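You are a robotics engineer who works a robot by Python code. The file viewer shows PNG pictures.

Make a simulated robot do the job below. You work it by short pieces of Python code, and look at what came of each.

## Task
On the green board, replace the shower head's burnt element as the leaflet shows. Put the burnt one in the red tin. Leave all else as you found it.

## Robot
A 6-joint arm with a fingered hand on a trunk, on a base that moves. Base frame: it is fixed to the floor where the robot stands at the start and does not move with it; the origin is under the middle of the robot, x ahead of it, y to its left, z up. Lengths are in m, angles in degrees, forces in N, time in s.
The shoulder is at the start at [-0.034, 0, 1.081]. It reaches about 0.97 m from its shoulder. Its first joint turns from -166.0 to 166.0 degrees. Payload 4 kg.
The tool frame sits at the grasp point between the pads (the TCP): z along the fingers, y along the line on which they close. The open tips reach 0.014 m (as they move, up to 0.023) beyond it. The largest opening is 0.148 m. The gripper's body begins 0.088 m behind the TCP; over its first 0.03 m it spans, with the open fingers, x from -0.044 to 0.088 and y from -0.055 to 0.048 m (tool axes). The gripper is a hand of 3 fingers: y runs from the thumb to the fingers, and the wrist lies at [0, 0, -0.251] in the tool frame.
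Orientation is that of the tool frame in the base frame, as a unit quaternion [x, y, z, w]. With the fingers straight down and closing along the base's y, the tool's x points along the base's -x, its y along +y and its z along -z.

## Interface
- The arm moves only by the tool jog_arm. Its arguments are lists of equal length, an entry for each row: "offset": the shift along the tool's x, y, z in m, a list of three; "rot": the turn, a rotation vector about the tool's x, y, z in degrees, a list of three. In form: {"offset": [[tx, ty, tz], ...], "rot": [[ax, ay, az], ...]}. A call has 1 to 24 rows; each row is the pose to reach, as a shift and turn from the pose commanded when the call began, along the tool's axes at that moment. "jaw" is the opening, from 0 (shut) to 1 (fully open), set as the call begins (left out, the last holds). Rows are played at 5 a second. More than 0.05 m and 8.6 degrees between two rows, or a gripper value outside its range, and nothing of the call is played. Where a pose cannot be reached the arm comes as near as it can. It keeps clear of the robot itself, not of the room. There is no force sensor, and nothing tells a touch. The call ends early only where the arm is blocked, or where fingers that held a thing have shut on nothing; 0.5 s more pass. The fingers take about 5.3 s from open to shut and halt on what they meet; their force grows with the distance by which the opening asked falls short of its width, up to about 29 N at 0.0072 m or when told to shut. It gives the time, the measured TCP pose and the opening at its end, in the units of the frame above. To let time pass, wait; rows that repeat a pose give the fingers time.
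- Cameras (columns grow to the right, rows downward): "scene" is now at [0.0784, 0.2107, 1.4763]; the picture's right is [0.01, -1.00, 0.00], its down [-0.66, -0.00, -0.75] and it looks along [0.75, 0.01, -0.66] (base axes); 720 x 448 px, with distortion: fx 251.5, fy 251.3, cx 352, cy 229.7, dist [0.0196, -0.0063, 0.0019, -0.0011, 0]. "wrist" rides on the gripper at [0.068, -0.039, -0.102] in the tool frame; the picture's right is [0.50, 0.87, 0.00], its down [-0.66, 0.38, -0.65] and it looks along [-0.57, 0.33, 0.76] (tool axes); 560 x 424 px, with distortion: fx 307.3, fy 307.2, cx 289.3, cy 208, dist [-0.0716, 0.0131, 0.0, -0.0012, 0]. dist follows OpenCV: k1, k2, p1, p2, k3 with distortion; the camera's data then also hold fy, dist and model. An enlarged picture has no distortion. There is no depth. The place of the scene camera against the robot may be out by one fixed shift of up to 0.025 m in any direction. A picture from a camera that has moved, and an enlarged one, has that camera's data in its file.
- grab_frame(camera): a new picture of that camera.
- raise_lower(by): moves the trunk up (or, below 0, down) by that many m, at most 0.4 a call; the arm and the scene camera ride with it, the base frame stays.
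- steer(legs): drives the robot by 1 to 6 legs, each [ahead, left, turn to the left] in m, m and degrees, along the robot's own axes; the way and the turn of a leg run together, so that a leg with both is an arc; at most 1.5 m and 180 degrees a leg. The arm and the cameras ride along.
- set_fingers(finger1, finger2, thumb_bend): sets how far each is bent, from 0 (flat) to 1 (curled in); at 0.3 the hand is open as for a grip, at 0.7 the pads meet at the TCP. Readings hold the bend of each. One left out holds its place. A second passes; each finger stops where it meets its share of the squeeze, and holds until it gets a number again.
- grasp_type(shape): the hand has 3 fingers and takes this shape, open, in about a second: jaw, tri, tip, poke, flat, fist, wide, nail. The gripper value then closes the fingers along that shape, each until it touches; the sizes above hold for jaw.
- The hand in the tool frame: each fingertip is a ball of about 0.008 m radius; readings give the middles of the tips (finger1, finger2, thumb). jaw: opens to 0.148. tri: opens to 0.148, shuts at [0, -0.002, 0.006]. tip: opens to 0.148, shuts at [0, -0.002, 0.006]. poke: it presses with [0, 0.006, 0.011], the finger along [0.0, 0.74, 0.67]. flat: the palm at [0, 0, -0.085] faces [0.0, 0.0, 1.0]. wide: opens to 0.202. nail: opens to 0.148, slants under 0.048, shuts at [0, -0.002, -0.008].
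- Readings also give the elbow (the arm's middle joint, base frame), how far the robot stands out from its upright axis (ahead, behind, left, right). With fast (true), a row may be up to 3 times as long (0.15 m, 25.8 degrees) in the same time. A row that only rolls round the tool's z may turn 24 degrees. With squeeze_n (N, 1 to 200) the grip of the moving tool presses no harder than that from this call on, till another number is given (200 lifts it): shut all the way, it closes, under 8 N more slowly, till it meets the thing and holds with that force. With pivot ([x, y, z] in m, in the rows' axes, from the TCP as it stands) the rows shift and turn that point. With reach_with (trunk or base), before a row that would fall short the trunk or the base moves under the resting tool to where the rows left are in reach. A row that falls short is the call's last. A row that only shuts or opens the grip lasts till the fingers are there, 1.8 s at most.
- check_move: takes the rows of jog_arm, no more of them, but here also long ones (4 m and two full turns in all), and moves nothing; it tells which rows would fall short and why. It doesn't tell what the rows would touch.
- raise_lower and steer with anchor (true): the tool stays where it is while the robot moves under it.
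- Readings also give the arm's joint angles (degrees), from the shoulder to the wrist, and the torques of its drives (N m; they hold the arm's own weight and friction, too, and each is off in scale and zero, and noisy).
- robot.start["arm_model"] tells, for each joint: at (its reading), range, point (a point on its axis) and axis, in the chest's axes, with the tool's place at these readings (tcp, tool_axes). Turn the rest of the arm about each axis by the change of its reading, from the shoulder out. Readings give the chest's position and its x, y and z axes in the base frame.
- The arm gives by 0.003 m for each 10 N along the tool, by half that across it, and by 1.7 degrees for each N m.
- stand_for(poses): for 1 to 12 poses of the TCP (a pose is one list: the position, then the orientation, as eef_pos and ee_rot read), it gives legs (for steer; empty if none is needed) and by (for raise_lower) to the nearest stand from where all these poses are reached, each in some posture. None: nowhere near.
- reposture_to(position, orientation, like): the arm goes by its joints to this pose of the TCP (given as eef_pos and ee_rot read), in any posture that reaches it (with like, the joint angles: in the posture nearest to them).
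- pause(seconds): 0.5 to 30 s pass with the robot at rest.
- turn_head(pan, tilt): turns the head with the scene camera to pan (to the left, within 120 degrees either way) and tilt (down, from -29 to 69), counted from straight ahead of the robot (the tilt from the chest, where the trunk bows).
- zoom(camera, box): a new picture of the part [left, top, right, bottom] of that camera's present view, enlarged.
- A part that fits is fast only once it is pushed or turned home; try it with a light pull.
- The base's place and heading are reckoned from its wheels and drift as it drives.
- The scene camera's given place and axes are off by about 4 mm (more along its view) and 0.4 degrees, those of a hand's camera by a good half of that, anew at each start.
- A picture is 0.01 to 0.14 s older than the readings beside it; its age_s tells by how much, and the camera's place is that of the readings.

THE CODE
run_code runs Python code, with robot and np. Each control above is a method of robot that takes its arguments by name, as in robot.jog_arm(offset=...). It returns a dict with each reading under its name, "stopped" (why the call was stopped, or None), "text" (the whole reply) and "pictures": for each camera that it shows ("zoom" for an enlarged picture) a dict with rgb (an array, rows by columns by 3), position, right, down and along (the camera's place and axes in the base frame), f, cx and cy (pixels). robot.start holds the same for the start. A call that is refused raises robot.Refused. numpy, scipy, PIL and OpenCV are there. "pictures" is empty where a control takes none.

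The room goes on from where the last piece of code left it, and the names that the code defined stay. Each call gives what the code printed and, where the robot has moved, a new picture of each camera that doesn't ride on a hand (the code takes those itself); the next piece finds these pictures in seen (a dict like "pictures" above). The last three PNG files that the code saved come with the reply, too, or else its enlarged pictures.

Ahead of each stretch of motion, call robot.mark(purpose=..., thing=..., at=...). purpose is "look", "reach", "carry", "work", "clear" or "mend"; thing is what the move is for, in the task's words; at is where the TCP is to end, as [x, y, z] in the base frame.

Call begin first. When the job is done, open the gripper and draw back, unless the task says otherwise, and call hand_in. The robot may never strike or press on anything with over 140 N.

Request:
begin()

```text
The code runs in /workdir/runs/start0.
t: 0.0
eef_pos: [0.2938, 0.1812, 1.0723]
ee_rot: [0.0, 1.0, -0.001, 0.0]
opening: 0.1478
shape: jaw
bend: [0.3, 0.3, 0.3]
fingertips: [[0.071, 0.0413, 0.006], [-0.0711, 0.042, 0.0061], [-0.0004, -0.0819, 0.0056]]
joint angles: [-32.6, -5.9, 0.0, 116.2, -5.8, 61.9, -55.0]
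joint torques: [-1.04, -10.18, -0.08, -6.46, -0.02, 0.05, -0.02]
elbow: [0.0271, 0.0025, 1.4494]
trunk travel left (down, up): [-0.233, 0.084]
robot x, y, heading: [-0.0023, 0.0012, -0.1]
stands out: [0.377, 0.3, 0.334, 0.26]
chest position: [-0.0625, 0.0008, 1.0857]
chest axes: [[0.9864, 0.0, -0.1645], [0.0, 1.0, 0.0], [0.1645, 0.0, 0.9864]]
head pan, tilt: [0.4, 41.3]
at 0 s; pictures: scene
```

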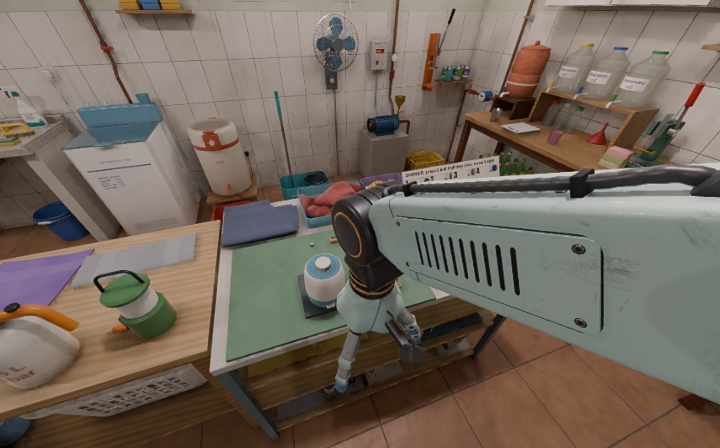

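```python
import json
from PIL import Image
s=robot.start
for k,v in s.items():
    if k not in('pictures','text'): print(k,v)
def save(p,name,scale=1):
    im=Image.fromarray(np.asarray(p['rgb']).astype(np.uint8))
    if scale!=1: im=im.resize((int(im.width*scale),int(im.height*scale)),Image.LANCZOS)
    im.save(name)
r=robot.grab_frame(camera='wrist'); p=r['pictures']['wrist']; save(p,'w0.png',2)
print({k:v for k,v in p.items() if k!='rgb'})
r=robot.zoom(camera='scene',box=[390,140,520,220]); p=r['pictures']['zoom']; save(p,'z0.png')
print({k:v for k,v in p.items() if k!='rgb'}, p['rgb'].shape)
r=robot.zoom(camera='scene',box=[260,215,420,325]); p=r['pictures']['zoom']; save(p,'z1.png')
```

```text
stopped None
t 0.0
eef_pos [0.2938, 0.1812, 1.0723]
ee_rot [0.0, 1.0, -0.001, 0.0]
opening 0.1478
shape jaw
bend [0.3, 0.3, 0.3]
fingertips [[0.071, 0.0413, 0.006], [-0.0711, 0.042, 0.0061], [-0.0004, -0.0819, 0.0056]]
joint angles [-32.6, -5.9, 0.0, 116.2, -5.8, 61.9, -55.0]
joint torques [-1.04, -10.18, -0.08, -6.46, -0.02, 0.05, -0.02]
elbow [0.0271, 0.0025, 1.4494]
trunk travel left (down, up) [-0.233, 0.084]
robot x, y, heading [-0.0023, 0.0012, -0.1]
stands out [0.377, 0.3, 0.334, 0.26]
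chest position [-0.0625, 0.0008, 1.0857]
chest axes [[0.9864, 0.0, -0.1645], [0.0, 1.0, 0.0], [0.1645, 0.0, 0.9864]]
head pan, tilt [0.4, 41.3]
arm_model {'at': [-32.65, -5.91, 0.0, 116.15, -5.78, 61.89, -54.98], 'range': [[-164.0, 164.0], [-84.0, 118.0], [0.0, 0.0], [2.0, 147.0], [-164.0, 164.0], [-115.0, 115.0], [-172.0, 172.0]], 'point': [[0.03, 0.0, -0.1675], [0.03, 0.0, 0.0], [0.0203, -0.0062, 0.1117], [0.0294, -0.0004, 0.3763], [0.1278, 0.0627, 0.3737], [0.3135, 0.1816, 0.2924], [0.325, 0.1816, 0.2234]], 'axis': [[0.0, 0.0, -1.0], [-0.5395, 0.842, 0.0], [0.0, 0.0, 0.0], [-0.5395, 0.842, 0.0], [0.79, 0.5062, -0.346], [-0.5661, 0.8189, -0.0945], [0.1646, -0.0001, -0.9864]], 'slides': [False, False, False, False, False, False, False], 'tcp': [0.3547, 0.1816, 0.0452], 'tool_axes': [[-0.9864, 0.0, -0.1646], [0.0, 1.0, -0.0001], [0.1646, -0.0001, -0.9864]]}
{'position': array([0.2259, 0.144 , 1.1738]), 'right': array([-4.983e-01,  8.670e-01,  6.000e-04]), 'down': array([0.6554, 0.3763, 0.6548]), 'along': array([ 0.5676,  0.3268, -0.7557]), 'f': 307.3, 'cx': 289.3, 'cy': 208.0, 'fy': 307.2, 'dist': array([-0.0716,  0.0131,  0.    , -0.0012,  0.    ]), 'model': 'radial', 'age_s': 0.025}
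{'position': array([0.0784, 0.2107, 1.4763]), 'right': array([ 0.007, -1.   ,  0.   ]), 'down': array([-0.6596, -0.0046, -0.7516]), 'along': array([ 0.7516,  0.0053, -0.6596]), 'f': 1402.1, 'cx': -212.1, 'cy': 502.3, 'age_s': 0.032} (450, 720, 3)
at 0 s; pictures: w0.png, z0.png, z1.png
```

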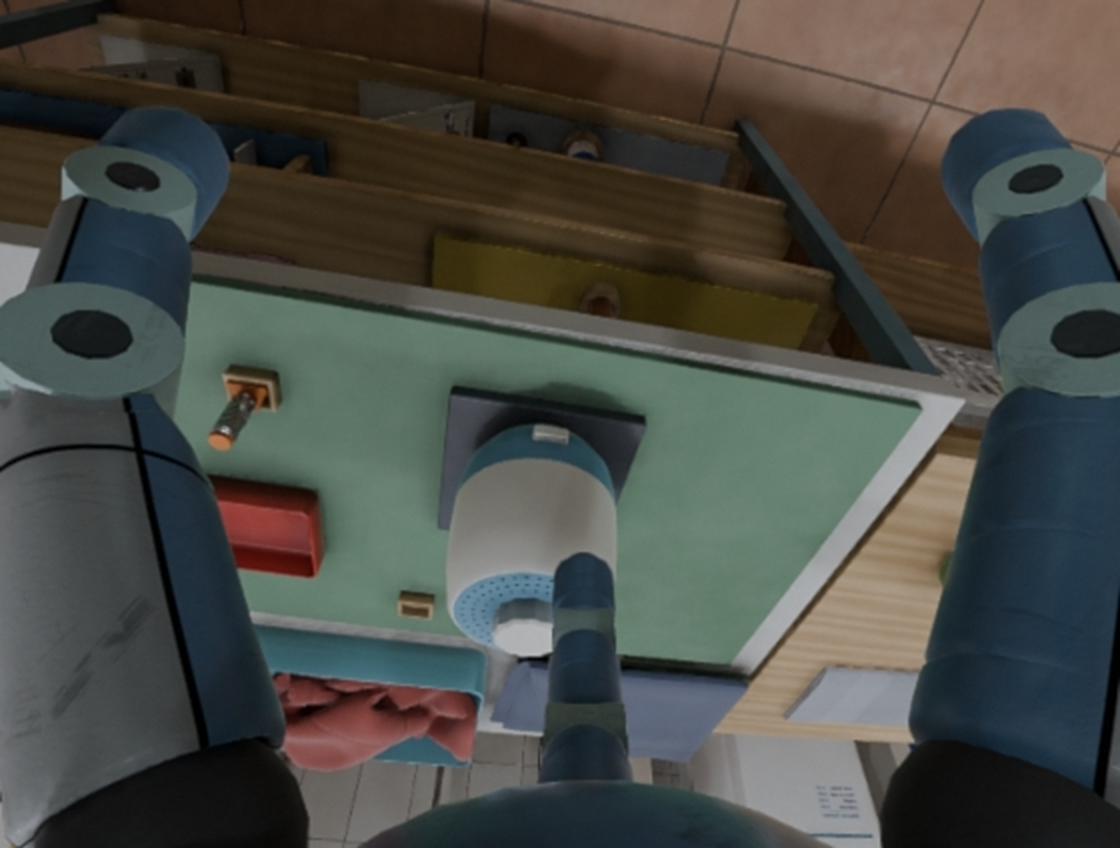

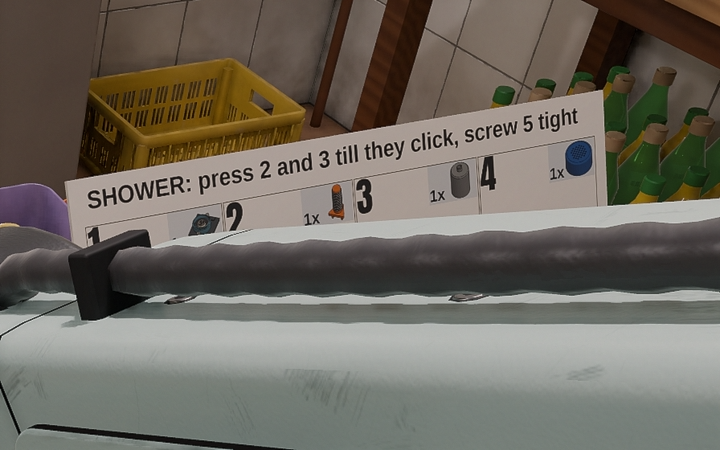

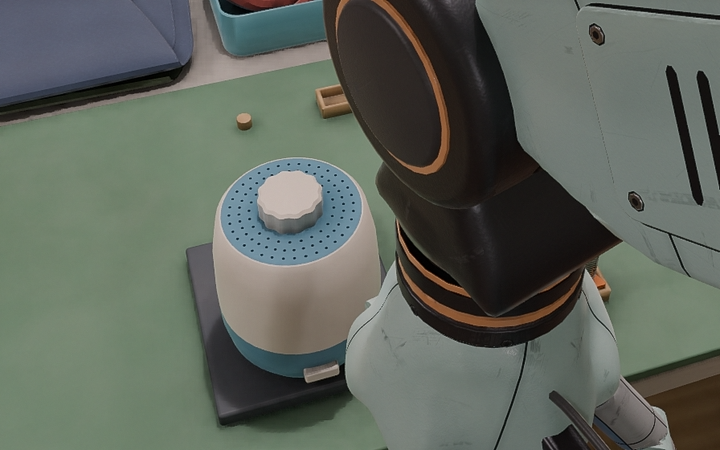

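```python
import cv2, pickle
from scipy.spatial.transform import Rotation as R
P={}
def grab(cam,name,scale=1):
    r=robot.grab_frame(camera=cam); p=r['pictures'][cam]; P[name]=p; save(p,name+'.png',scale); return p
def zoom(cam,box,name,scale=1):
    r=robot.zoom(camera=cam,box=[int(b) for b in box]); p=r['pictures']['zoom']; P[name]=p; save(p,name+'.png',scale); return p
def ray(p,u,v):
    if isinstance(p,str): p=P[p]
    fx=p['f']; fy=p.get('fy',fx)
    if 'dist' in p:
        K=np.array([[fx,0,p['cx']],[0,fy,p['cy']],[0,0,1.]])
        x,y=cv2.undistortPoints(np.array([[[u,v]]],float),K,np.array(p['dist'],float)).ravel()
    else: x,y=(u-p['cx'])/fx,(v-p['cy'])/fy
    d=np.array(p['along'])+x*np.array(p['right'])+y*np.array(p['down'])
    return np.array(p['position'],float),d/np.linalg.norm(d)
def proj(p,X):
    if isinstance(p,str): p=P[p]
    X=np.atleast_2d(X)-np.array(p['position'])
    c=np.stack([X@p['right'],X@p['down'],X@p['along']],1)
    fx=p['f']; fy=p.get('fy',fx)
    K=np.array([[fx,0,p['cx']],[0,fy,p['cy']],[0,0,1.]])
    uv,_=cv2.projectPoints(c,np.zeros(3),np.zeros(3),K,np.array(p.get('dist',np.zeros(5)),float))
    return uv.reshape(-1,2)
def onz(p,u,v,z):
    o,d=ray(p,u,v); return o+d*(z-o[2])/d[2]
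def tri(*obs):
    A=np.zeros((3,3));b=np.zeros(3);rs=[]
    for p,u,v in obs:
        o,d=ray(p,u,v);M=np.eye(3)-np.outer(d,d);A+=M;b+=M@o;rs.append((o,M))
    X=np.linalg.solve(A,b)
    return X,[round(float(np.linalg.norm(M@(X-o))),4) for o,M in rs]
np.set_printoptions(precision=4,suppress=True)
grab('scene','s0'); grab('wrist','w0')
zoom('scene',[260,215,420,325],'s0z')
zoom('wrist',[60,160,200,300],'w0a')
zoom('wrist',[180,180,340,340],'w0b')
```

```text
at 0 s; pictures: s0z.png, w0a.png, w0b.png
```

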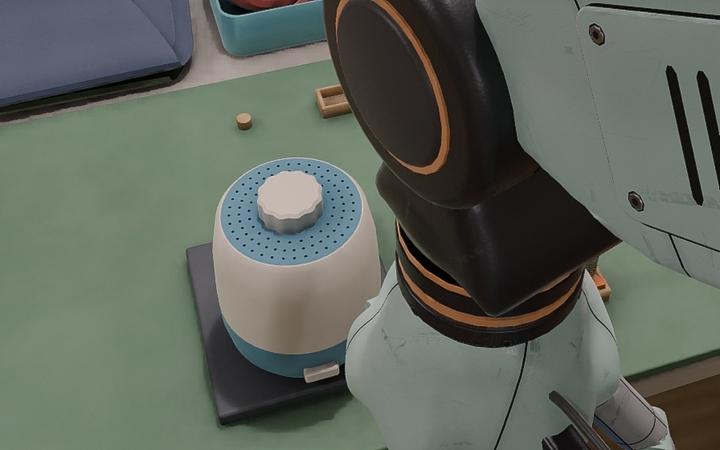

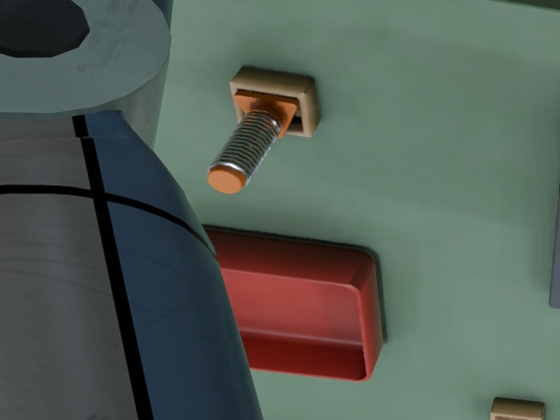

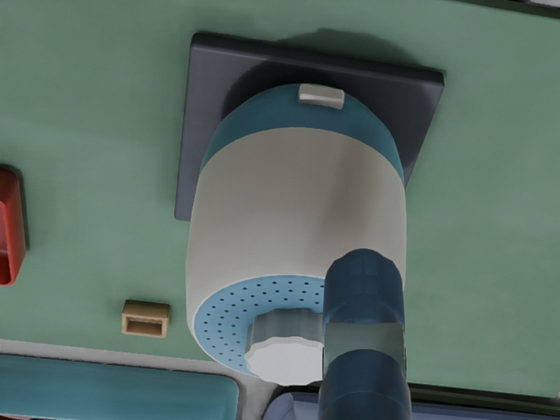

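```python
print(tri(('s0z',219,416),('w0b',443,72)))
print(tri(('s0z',322,371),('w0b',321,97)))
print(tri(('s0z',290,192),('w0b',293,361)))
print(tri(('s0z',317,90),('w0b',168,337)))
print(tri(('s0',226,361),('w0',460,203)))
print(onz('w0a',275,100,0.83))
print(P['w0b']['rgb'].shape)
```

```text
(array([0.4631, 0.3448, 0.8131]), [0.0064, 0.0064])
(array([0.4579, 0.2654, 0.8824]), [0.0089, 0.0089])
(array([0.5085, 0.2822, 0.9961]), [0.0068, 0.0068])
(array([0.7419, 0.29  , 0.8638]), [0.0065, 0.0065])
(array([0.3485, 0.5315, 0.8055]), [0.0082, 0.0082])
[0.5769 0.074  0.83  ]
(420, 560, 3)
at 0 s; pictures: none, as the robot has not moved
```

```python
from scipy.spatial.transform import Slerp
class S: pass
st=S(); st.p=np.array(robot.start['eef_pos']); st.R=R.from_quat(robot.start['ee_rot']); st.last=robot.start
def Rdown(yaw):  # yaw about base z from the start orientation (tool y along base +y)
    return R.from_euler('z',yaw,degrees=True)*R.from_quat([0,1,0,0])
def show(r):
    Rm=R.from_quat(r['ee_rot']).as_matrix()
    print('t',r['t'],'stop',r['stopped'],'pos',r['eef_pos'],'cmd',st.p,'yaw %.1f'%(np.degrees(np.arctan2(Rm[1,1],Rm[0,1]))-90),'z',Rm[:,2],'open',r['opening'],'bend',r['bend'])
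    print('   tips',r['fingertips'],'\n   q',r['joint angles'],'tau',r['joint torques'])
def rows_for(poses):
    off=[];rot=[]
    for p,Rr in poses:
        off.append([float(x) for x in st.R.inv().apply(np.array(p)-st.p)])
        rot.append([float(x) for x in (st.R.inv()*Rr).as_rotvec(degrees=True)])
    return off,rot
def play(poses,verbose=True,**kw):
    off,rot=rows_for(poses)
    r=robot.jog_arm(offset=off,rot=rot,**kw)
    st.last=r
    if r['stopped']:
        print('STOPPED:',r['text'])
        st.p=np.array(r['eef_pos']); st.R=R.from_quat(r['ee_rot'])
    else:
        st.p=np.array(poses[-1][0],float); st.R=poses[-1][1]
    if verbose: show(r)
    return r
def path(wps,step=0.035,astep=7.0,blend=0.03,n=None,ease=True):
    """smooth path through waypoints [(p,R)], corners rounded"""
    ps=[st.p.copy()]+[np.array(w[0],float) for w in wps]
    Rs=[st.R]
    for w in wps: Rs.append(w[1] if w[1] is not None else Rs[-1])
    dense=[];us=[]
    K=len(ps)-1
    L=[np.linalg.norm(ps[i+1]-ps[i]) for i in range(K)]
    def lin(u):
        i=min(int(u),K-1); return ps[i]+(ps[i+1]-ps[i])*(u-i)
    for u in np.linspace(0,K,200*K+1):
        p=lin(u); j=int(round(u))
        if 0<j<K and L[j-1]>1e-6 and L[j]>1e-6:
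            a=min(blend/L[j-1],0.5); b=min(blend/L[j],0.5)
            if j-a<u<j+b:
                t=(u-(j-a))/a*0.5 if u<j else 0.5+(u-j)/b*0.5
                p=(1-t)**2*lin(j-a)+2*t*(1-t)*ps[j]+t*t*lin(j+b)
        dense.append(p);us.append(u)
    dense=np.array(dense);us=np.array(us)
    sl=Slerp(np.arange(K+1),R.concatenate(Rs)); Rd=sl(us)
    dc=np.maximum(np.linalg.norm(np.diff(dense,axis=0),axis=1)/step,np.degrees((Rd[:-1].inv()*Rd[1:]).magnitude())/astep)
    c=np.r_[0,np.cumsum(dc+1e-9)]
    if n is None: n=max(1,int(np.ceil(c[-1]))+(1 if ease and c[-1]>2 else 0))
    w=np.ones(n)
    if ease and n>3: w[0]=w[-1]=0.5
    t=np.cumsum(w)/w.sum()*c[-1]
    uu=np.clip(np.interp(t,c,us),0,K)
    return [(np.array([np.interp(u,us,dense[:,k]) for k in range(3)]),sl(u)) for u in uu]
def go(wps,step=0.035,astep=7.0,blend=0.03,n=None,**kw):
    ps=path(wps,step,astep,blend,n)
    while len(ps)>24:
        r=play(ps[:24],verbose=False,**kw); ps=ps[24:]; kw.pop('jaw',None)
        if r['stopped']: show(r); return r
    return play(ps,**kw)
def check(poses):
    off,rot=rows_for(poses); r=robot.check_move(offset=off,rot=rot); print(r['text']); return r
tgt=[0.34,-0.07,1.075]
check([(tgt,Rdown(-10))])
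robot.mark(purpose='look',thing='leaflet',at=tgt)
r=go([(tgt,Rdown(-10))])
print(r['pictures'].keys())
grab('scene','s1',2); grab('wrist','w1',2); zoom('scene',[395,145,515,235],'leaf')
```

```text
every row is in reach
fingertips at the last pose, as now bent (base frame): [[0.277, -0.017, 1.068], [0.417, -0.042, 1.068], [0.326, -0.15, 1.068]]
t 2.2 stop None pos [0.3389, -0.0687, 1.0757] cmd [ 0.34  -0.07   1.075] yaw -10.1 z [ 0.0005  0.006  -1.    ] open 0.1478 bend [0.3, 0.3, 0.3]
   tips [[0.071, 0.0413, 0.006], [-0.0711, 0.042, 0.0061], [-0.0004, -0.0819, 0.0056]] 
   q [12.3, -6.4, 0.0, 115.0, 2.7, 62.3, -93.4] tau [-0.55, -10.64, -0.22, -6.23, -0.04, -0.08, -0.02]
dict_keys([])
at 2 s; pictures: scene, s1.png, w1.png, leaf.png
```

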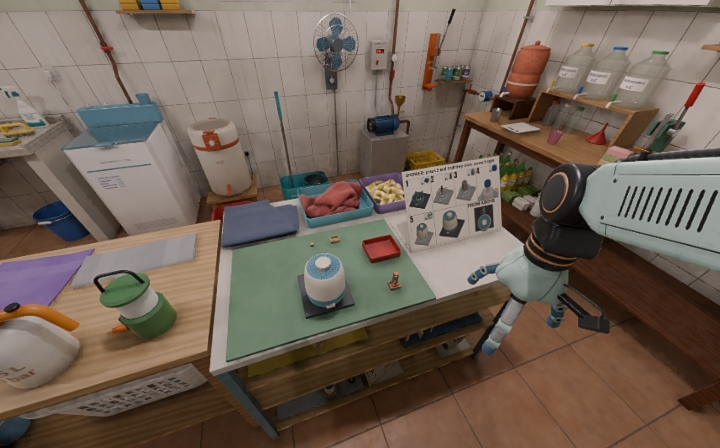

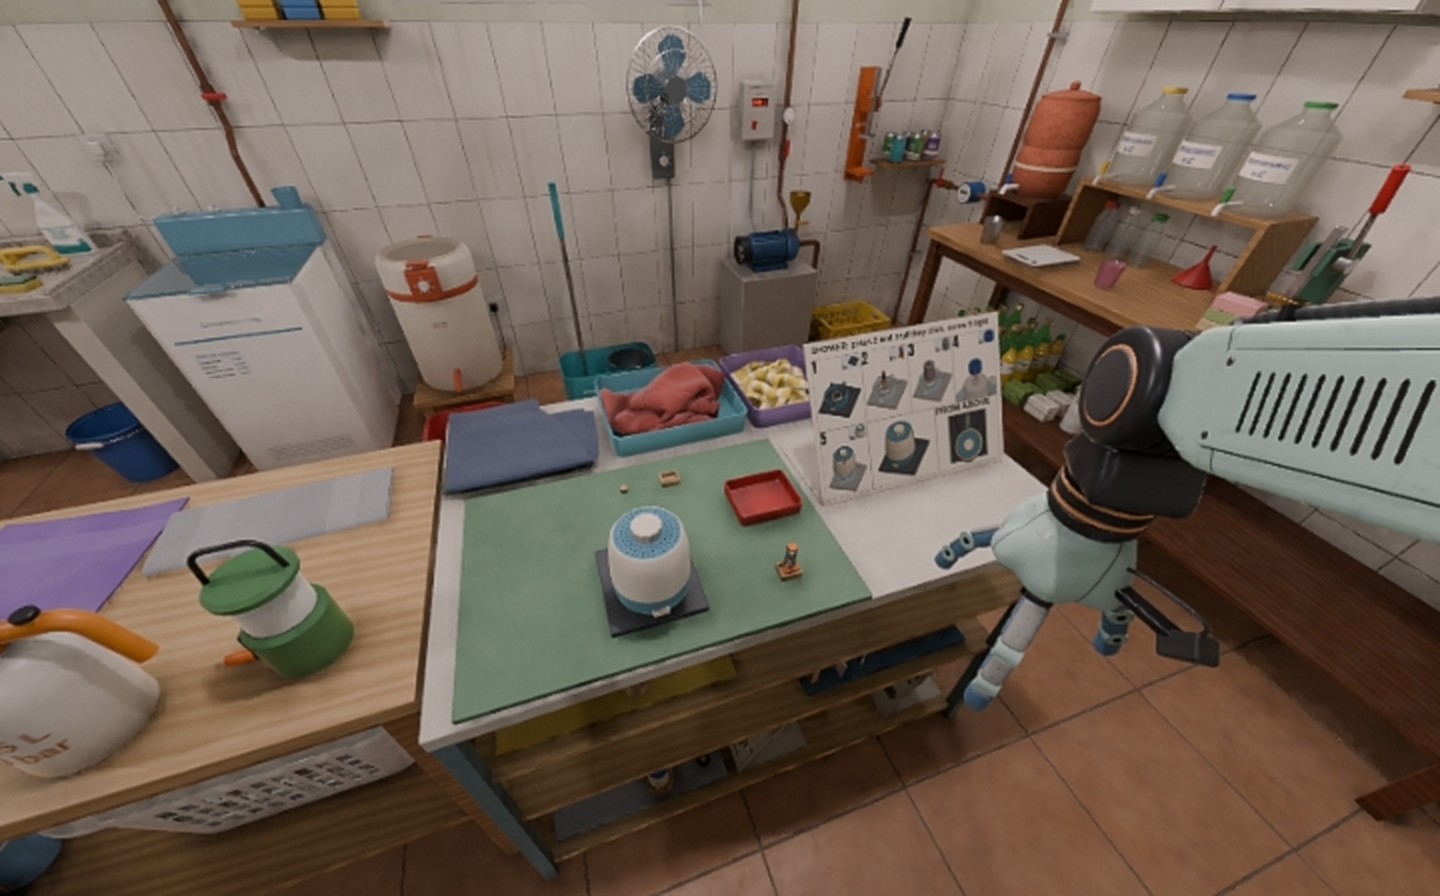

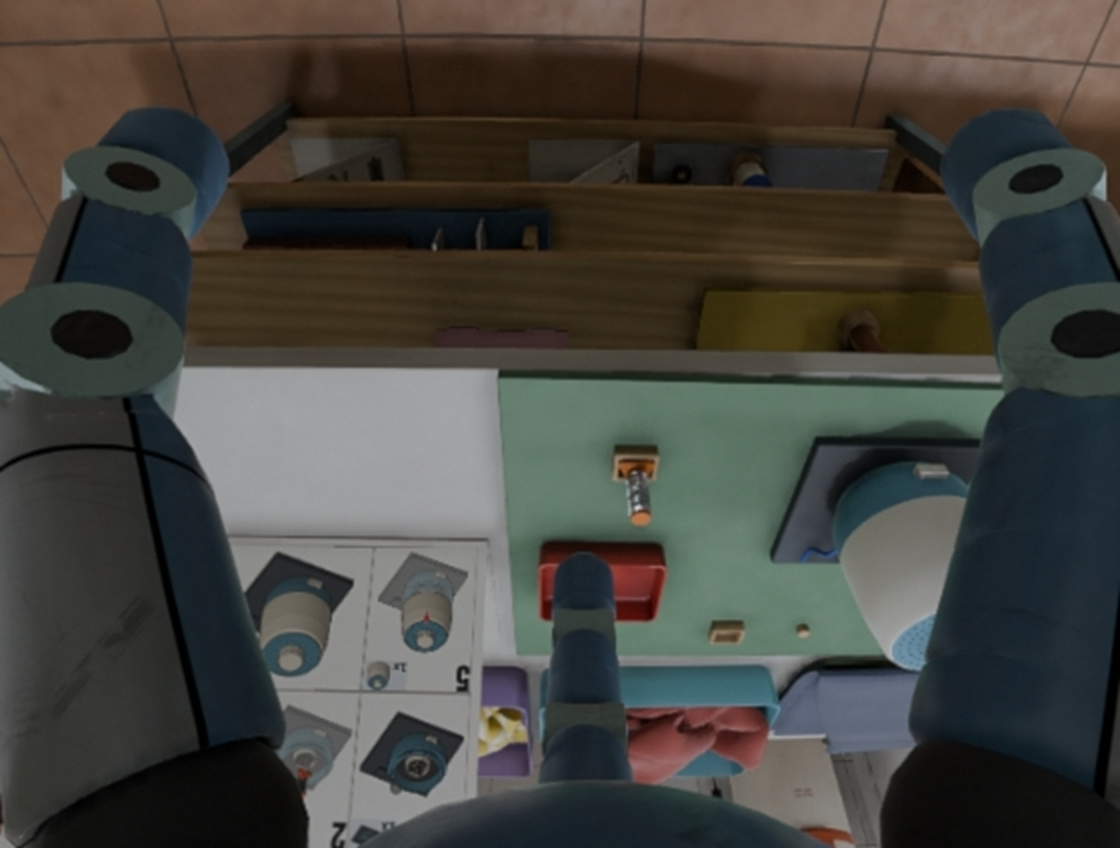

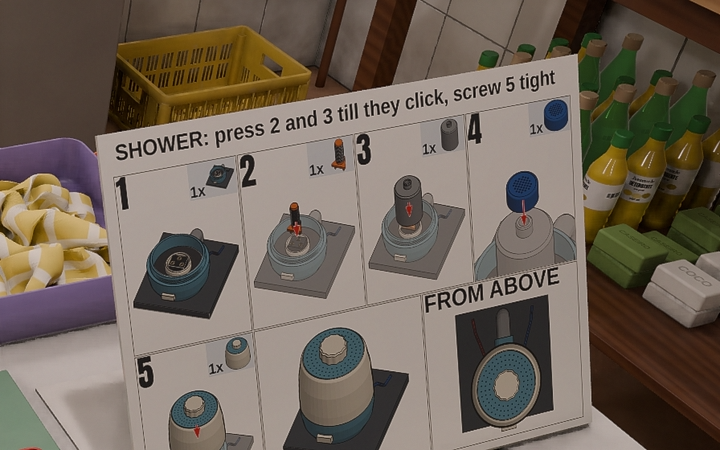

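```python
zoom('scene',[402,168,458,214],'leafA',2)
zoom('scene',[448,160,504,206],'leafB',2)
zoom('scene',[405,200,500,255],'leafC',2)
```

```text
at 2 s; pictures: leafA.png, leafB.png, leafC.png
```

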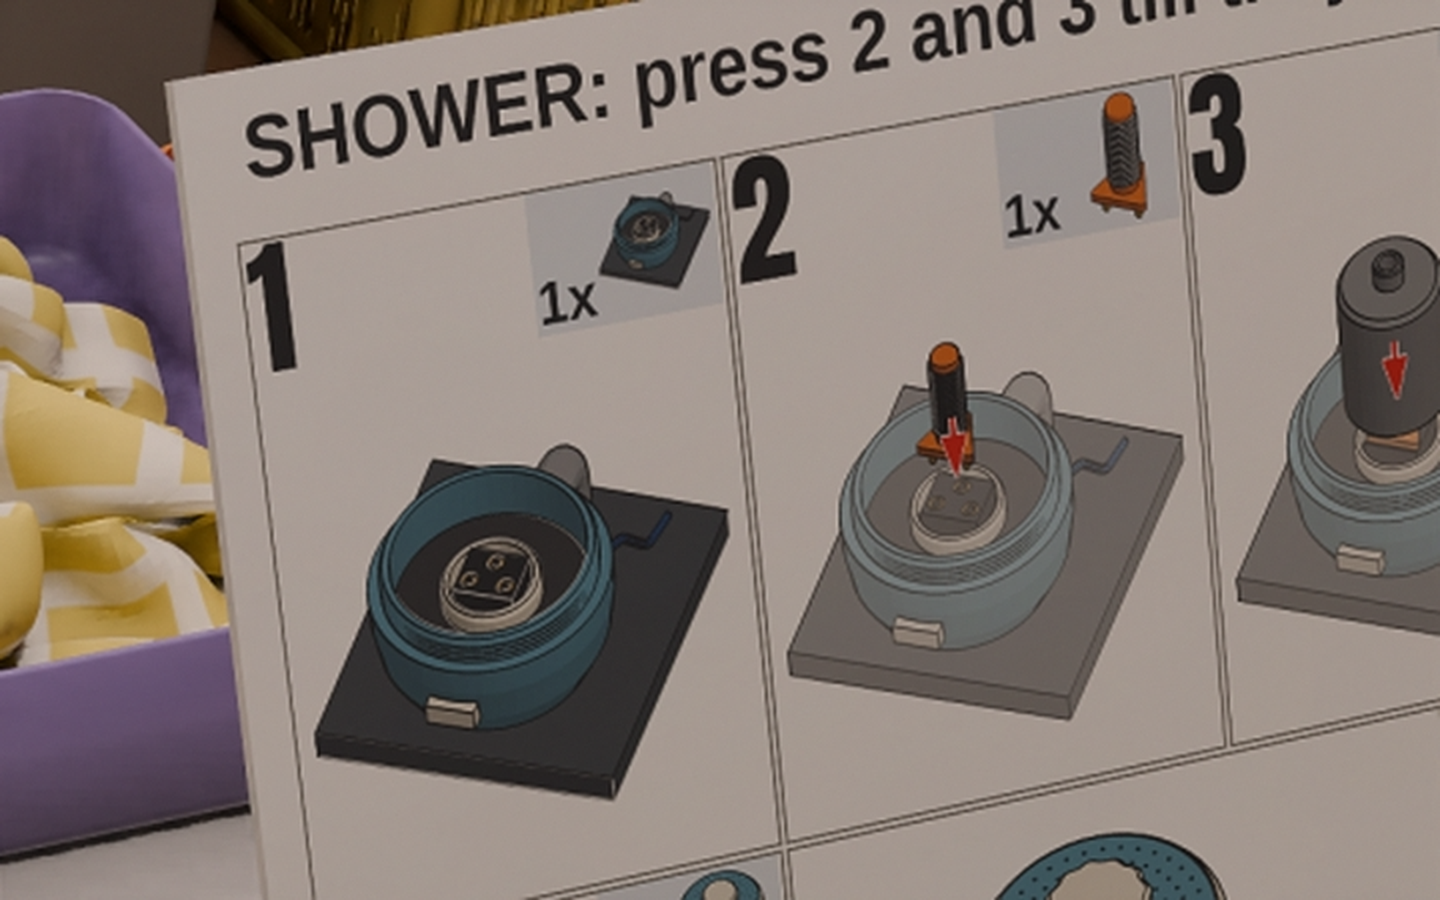

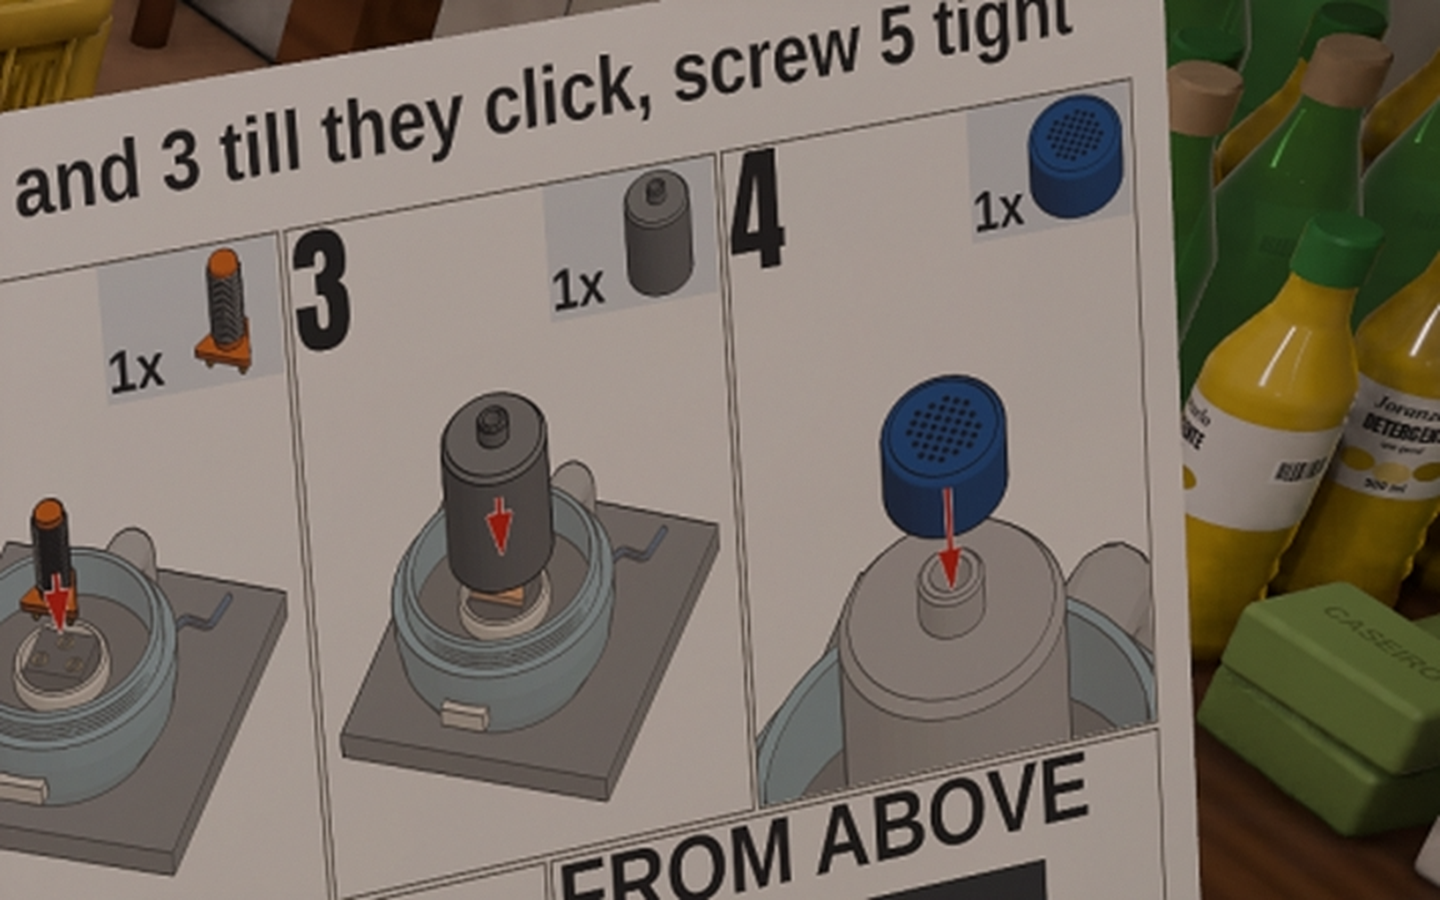

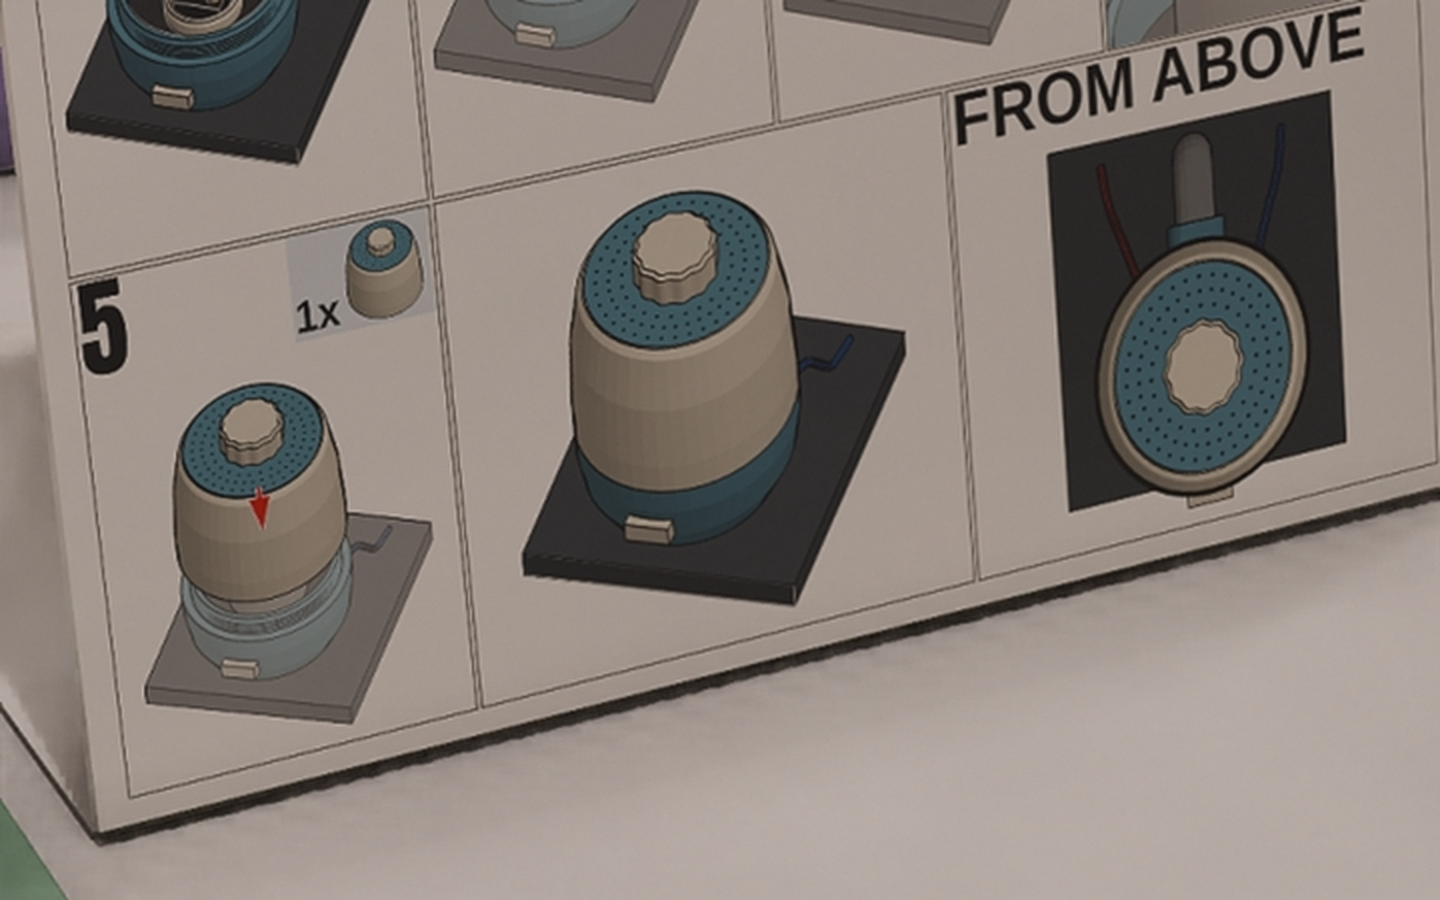

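```python
zoom('scene',[285,245,365,325],'s1a',2)
zoom('scene',[370,260,420,300],'s1b',2)
zoom('scene',[295,215,415,275],'s1c',2)
```

```text
at 2 s; pictures: s1a.png, s1b.png, s1c.png
```

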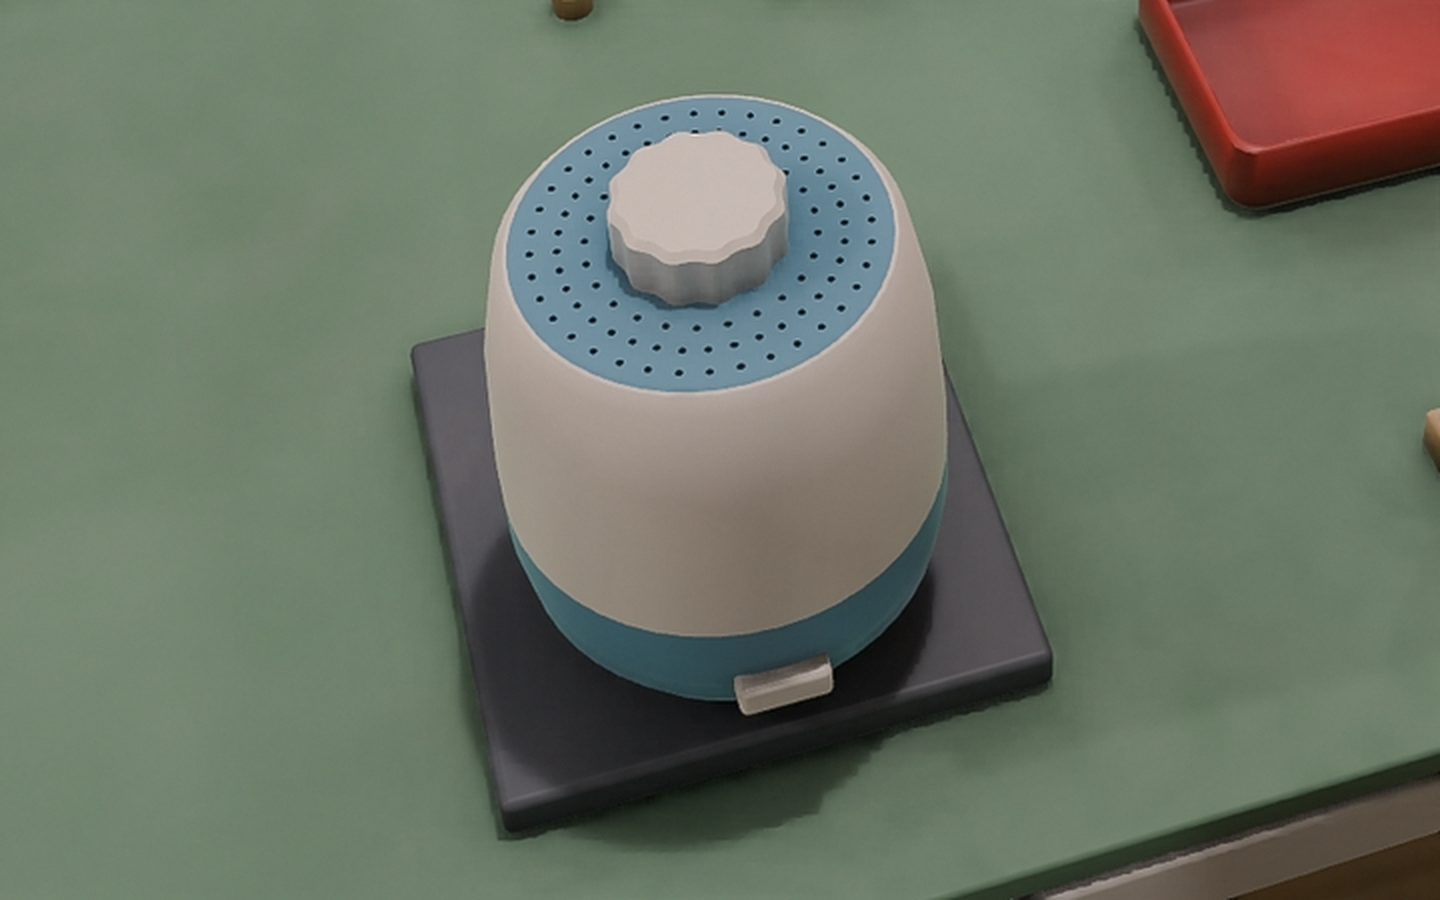

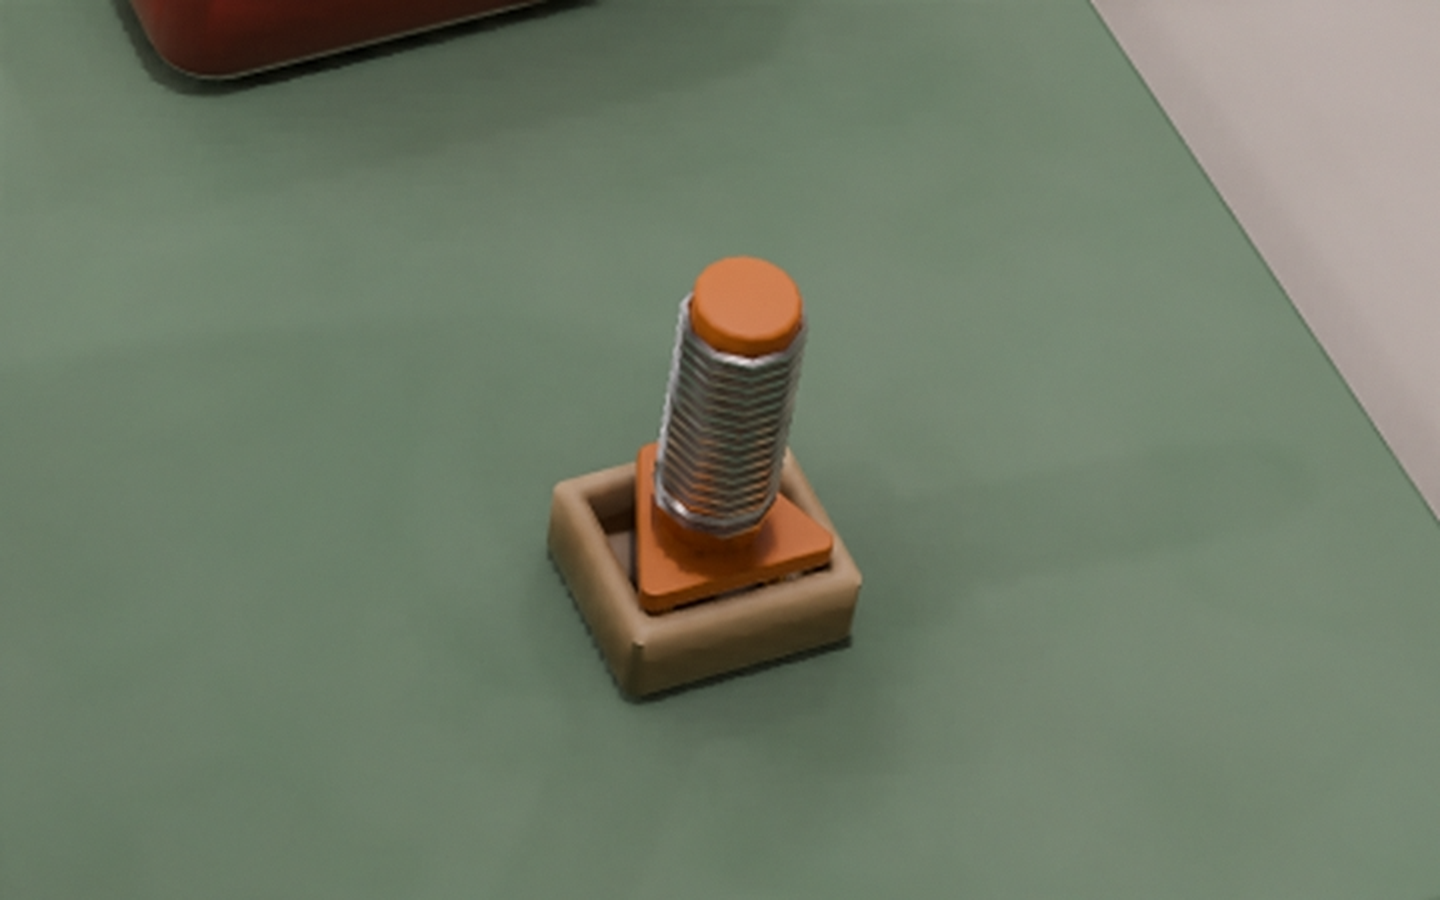

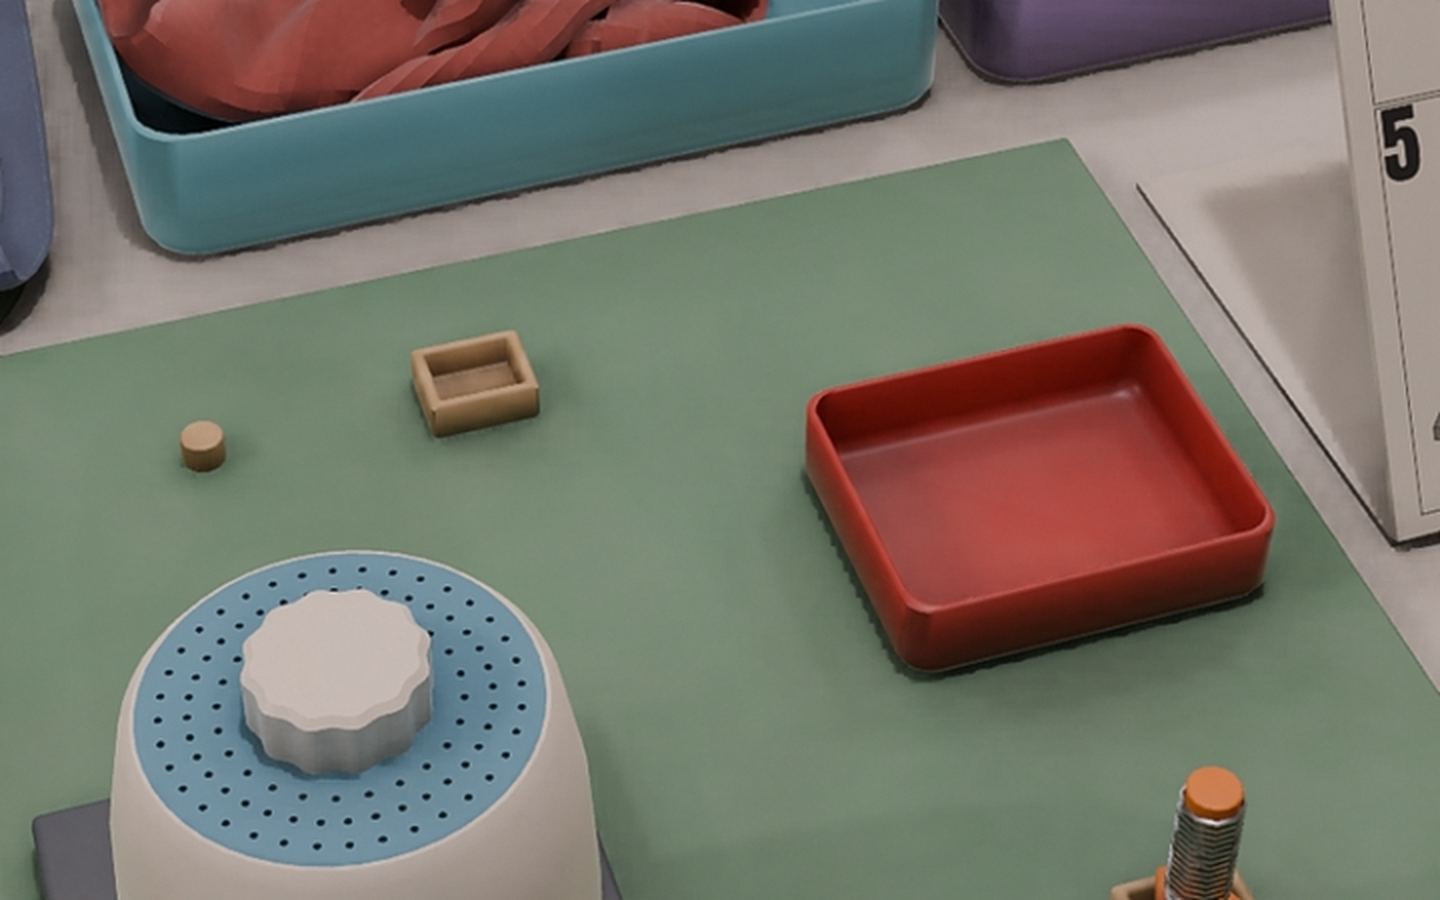

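```python
zoom('wrist',[280,210,360,270],'w1a',2)
zoom('wrist',[260,240,420,345],'w1b',2)
zoom('wrist',[115,270,255,420],'w1c',2)
```

```text
at 2 s; pictures: w1a.png, w1b.png, w1c.png
```

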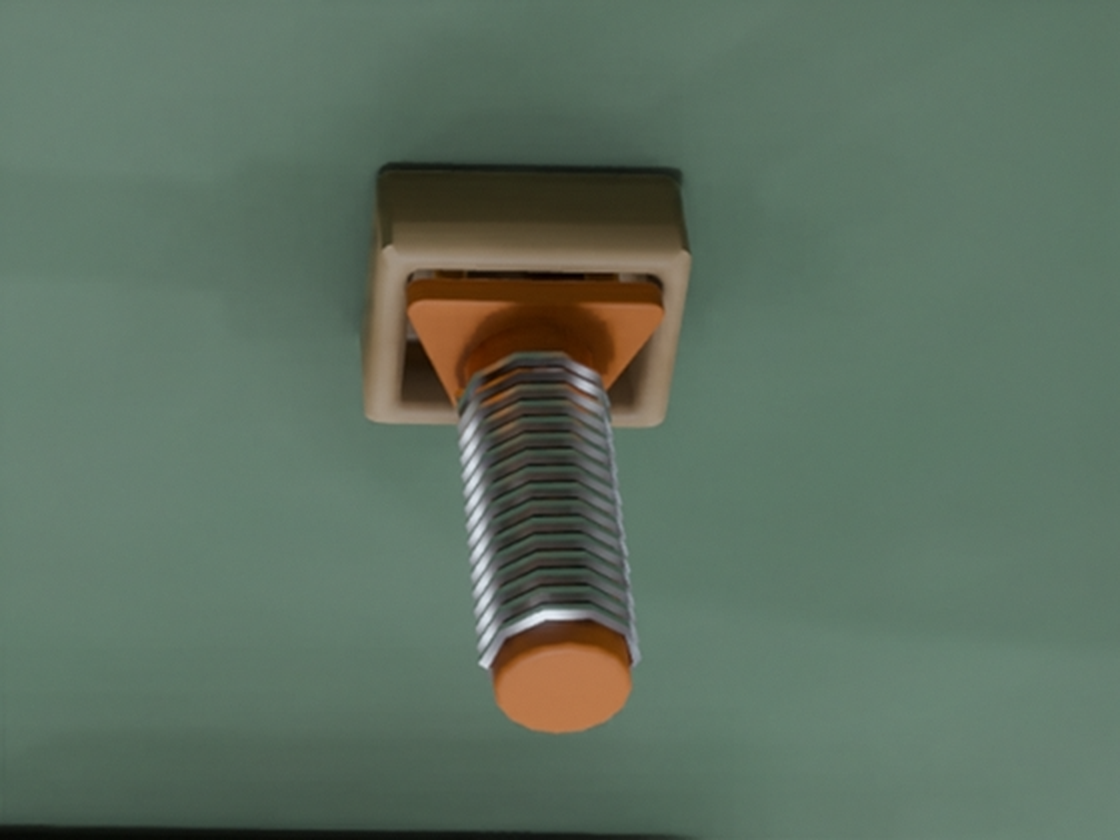

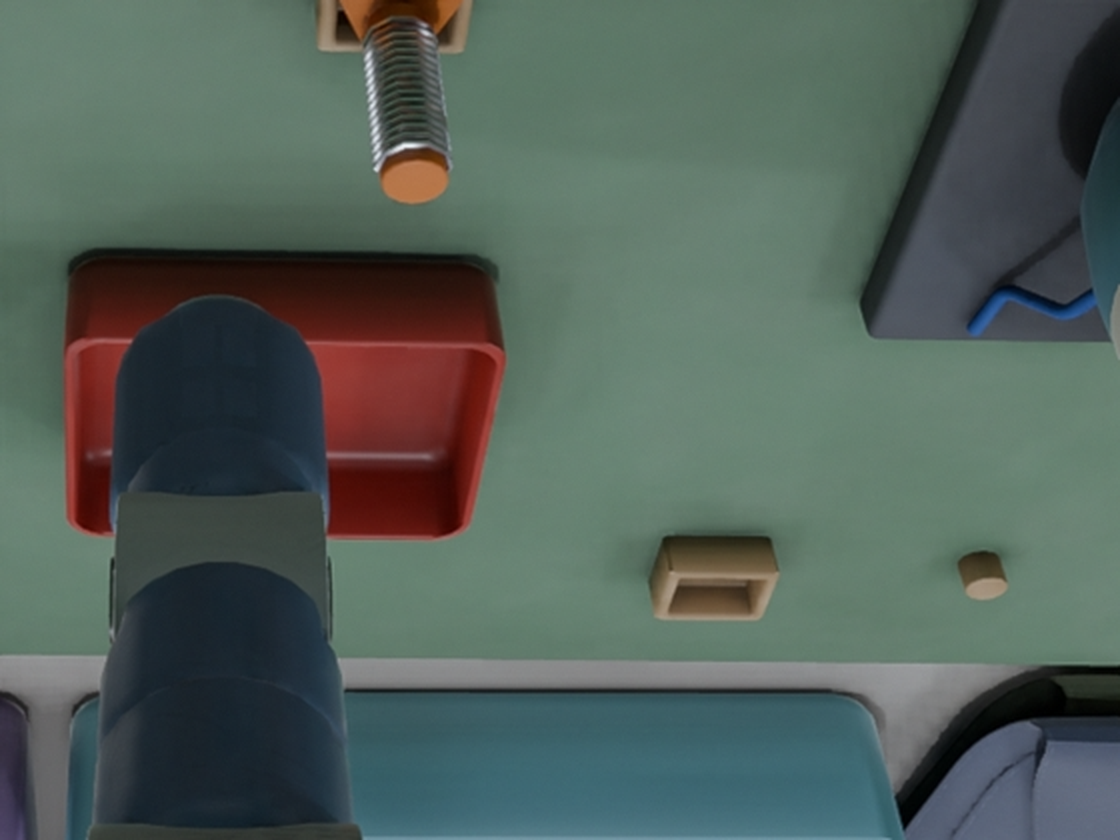

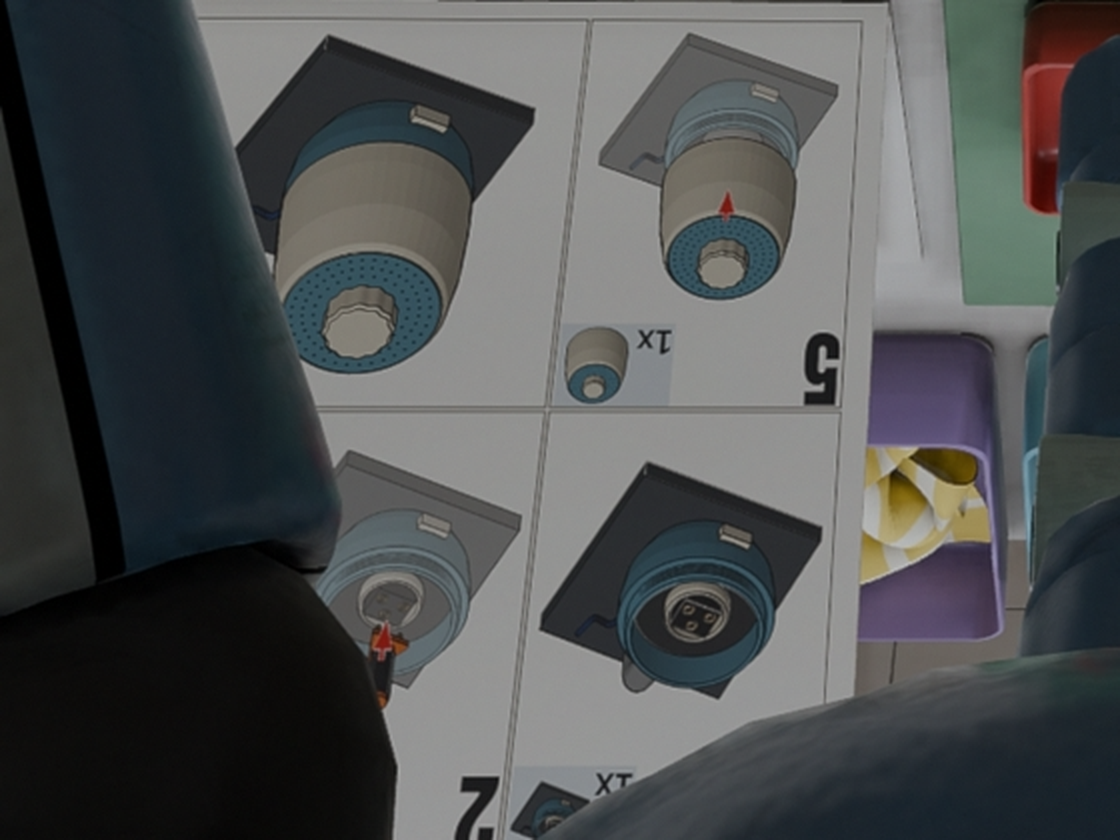

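```python
zoom('wrist',[375,205,505,340],'w1d',2)
zoom('scene',[455,255,585,365],'s1h',2)
zoom('wrist',[215,160,345,290],'w1e',2)
r=st.last
Rm=R.from_quat(r['ee_rot']); tips=Rm.apply(np.array(r['fingertips']))+np.array(r['eef_pos'])
print(proj('s1h',tips)*2+.5); print(proj('w1',tips)*2+.5)
print({k:v for k,v in P['w1'].items() if k!='rgb'})
print({k:v for k,v in P['s1'].items() if k!='rgb'})
print({k:v for k,v in P['w1d'].items() if k!='rgb'})
```

```text
[[ 483.2588  673.3127]
 [ 354.4764  130.4669]
 [1007.1463  460.2799]]
[[993.0524 183.1435]
 [588.055  587.7981]
 [185.6686 182.0429]]
{'position': array([ 0.2667, -0.0978,  1.1754]), 'right': array([-0.3424,  0.9395,  0.0054]), 'down': array([0.7106, 0.2552, 0.6558]), 'along': array([ 0.6148,  0.2282, -0.755 ]), 'f': 307.3, 'cx': 289.3, 'cy': 208.0, 'fy': 307.2, 'dist': array([-0.0716,  0.0131,  0.    , -0.0012,  0.    ]), 'model': 'radial', 'age_s': 0.026}
{'position': array([0.0782, 0.2106, 1.4763]), 'right': array([ 0.007 , -1.    , -0.0001]), 'down': array([-0.6595, -0.0046, -0.7517]), 'along': array([ 0.7516,  0.0053, -0.6595]), 'f': 251.5, 'cx': 352.0, 'cy': 229.7, 'fy': 251.3, 'dist': array([ 0.0196, -0.0063,  0.0019, -0.0011,  0.    ]), 'model': 'radial', 'age_s': 0.033}
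{'position': array([ 0.2667, -0.0978,  1.1754]), 'right': array([-0.3424,  0.9395,  0.0054]), 'down': array([0.7106, 0.2552, 0.6558]), 'along': array([ 0.6148,  0.2282, -0.755 ]), 'f': 909.8, 'cx': -183.7, 'cy': 9.2, 'age_s': 0.026}
at 2 s; pictures: w1d.png, s1h.png, w1e.png
```

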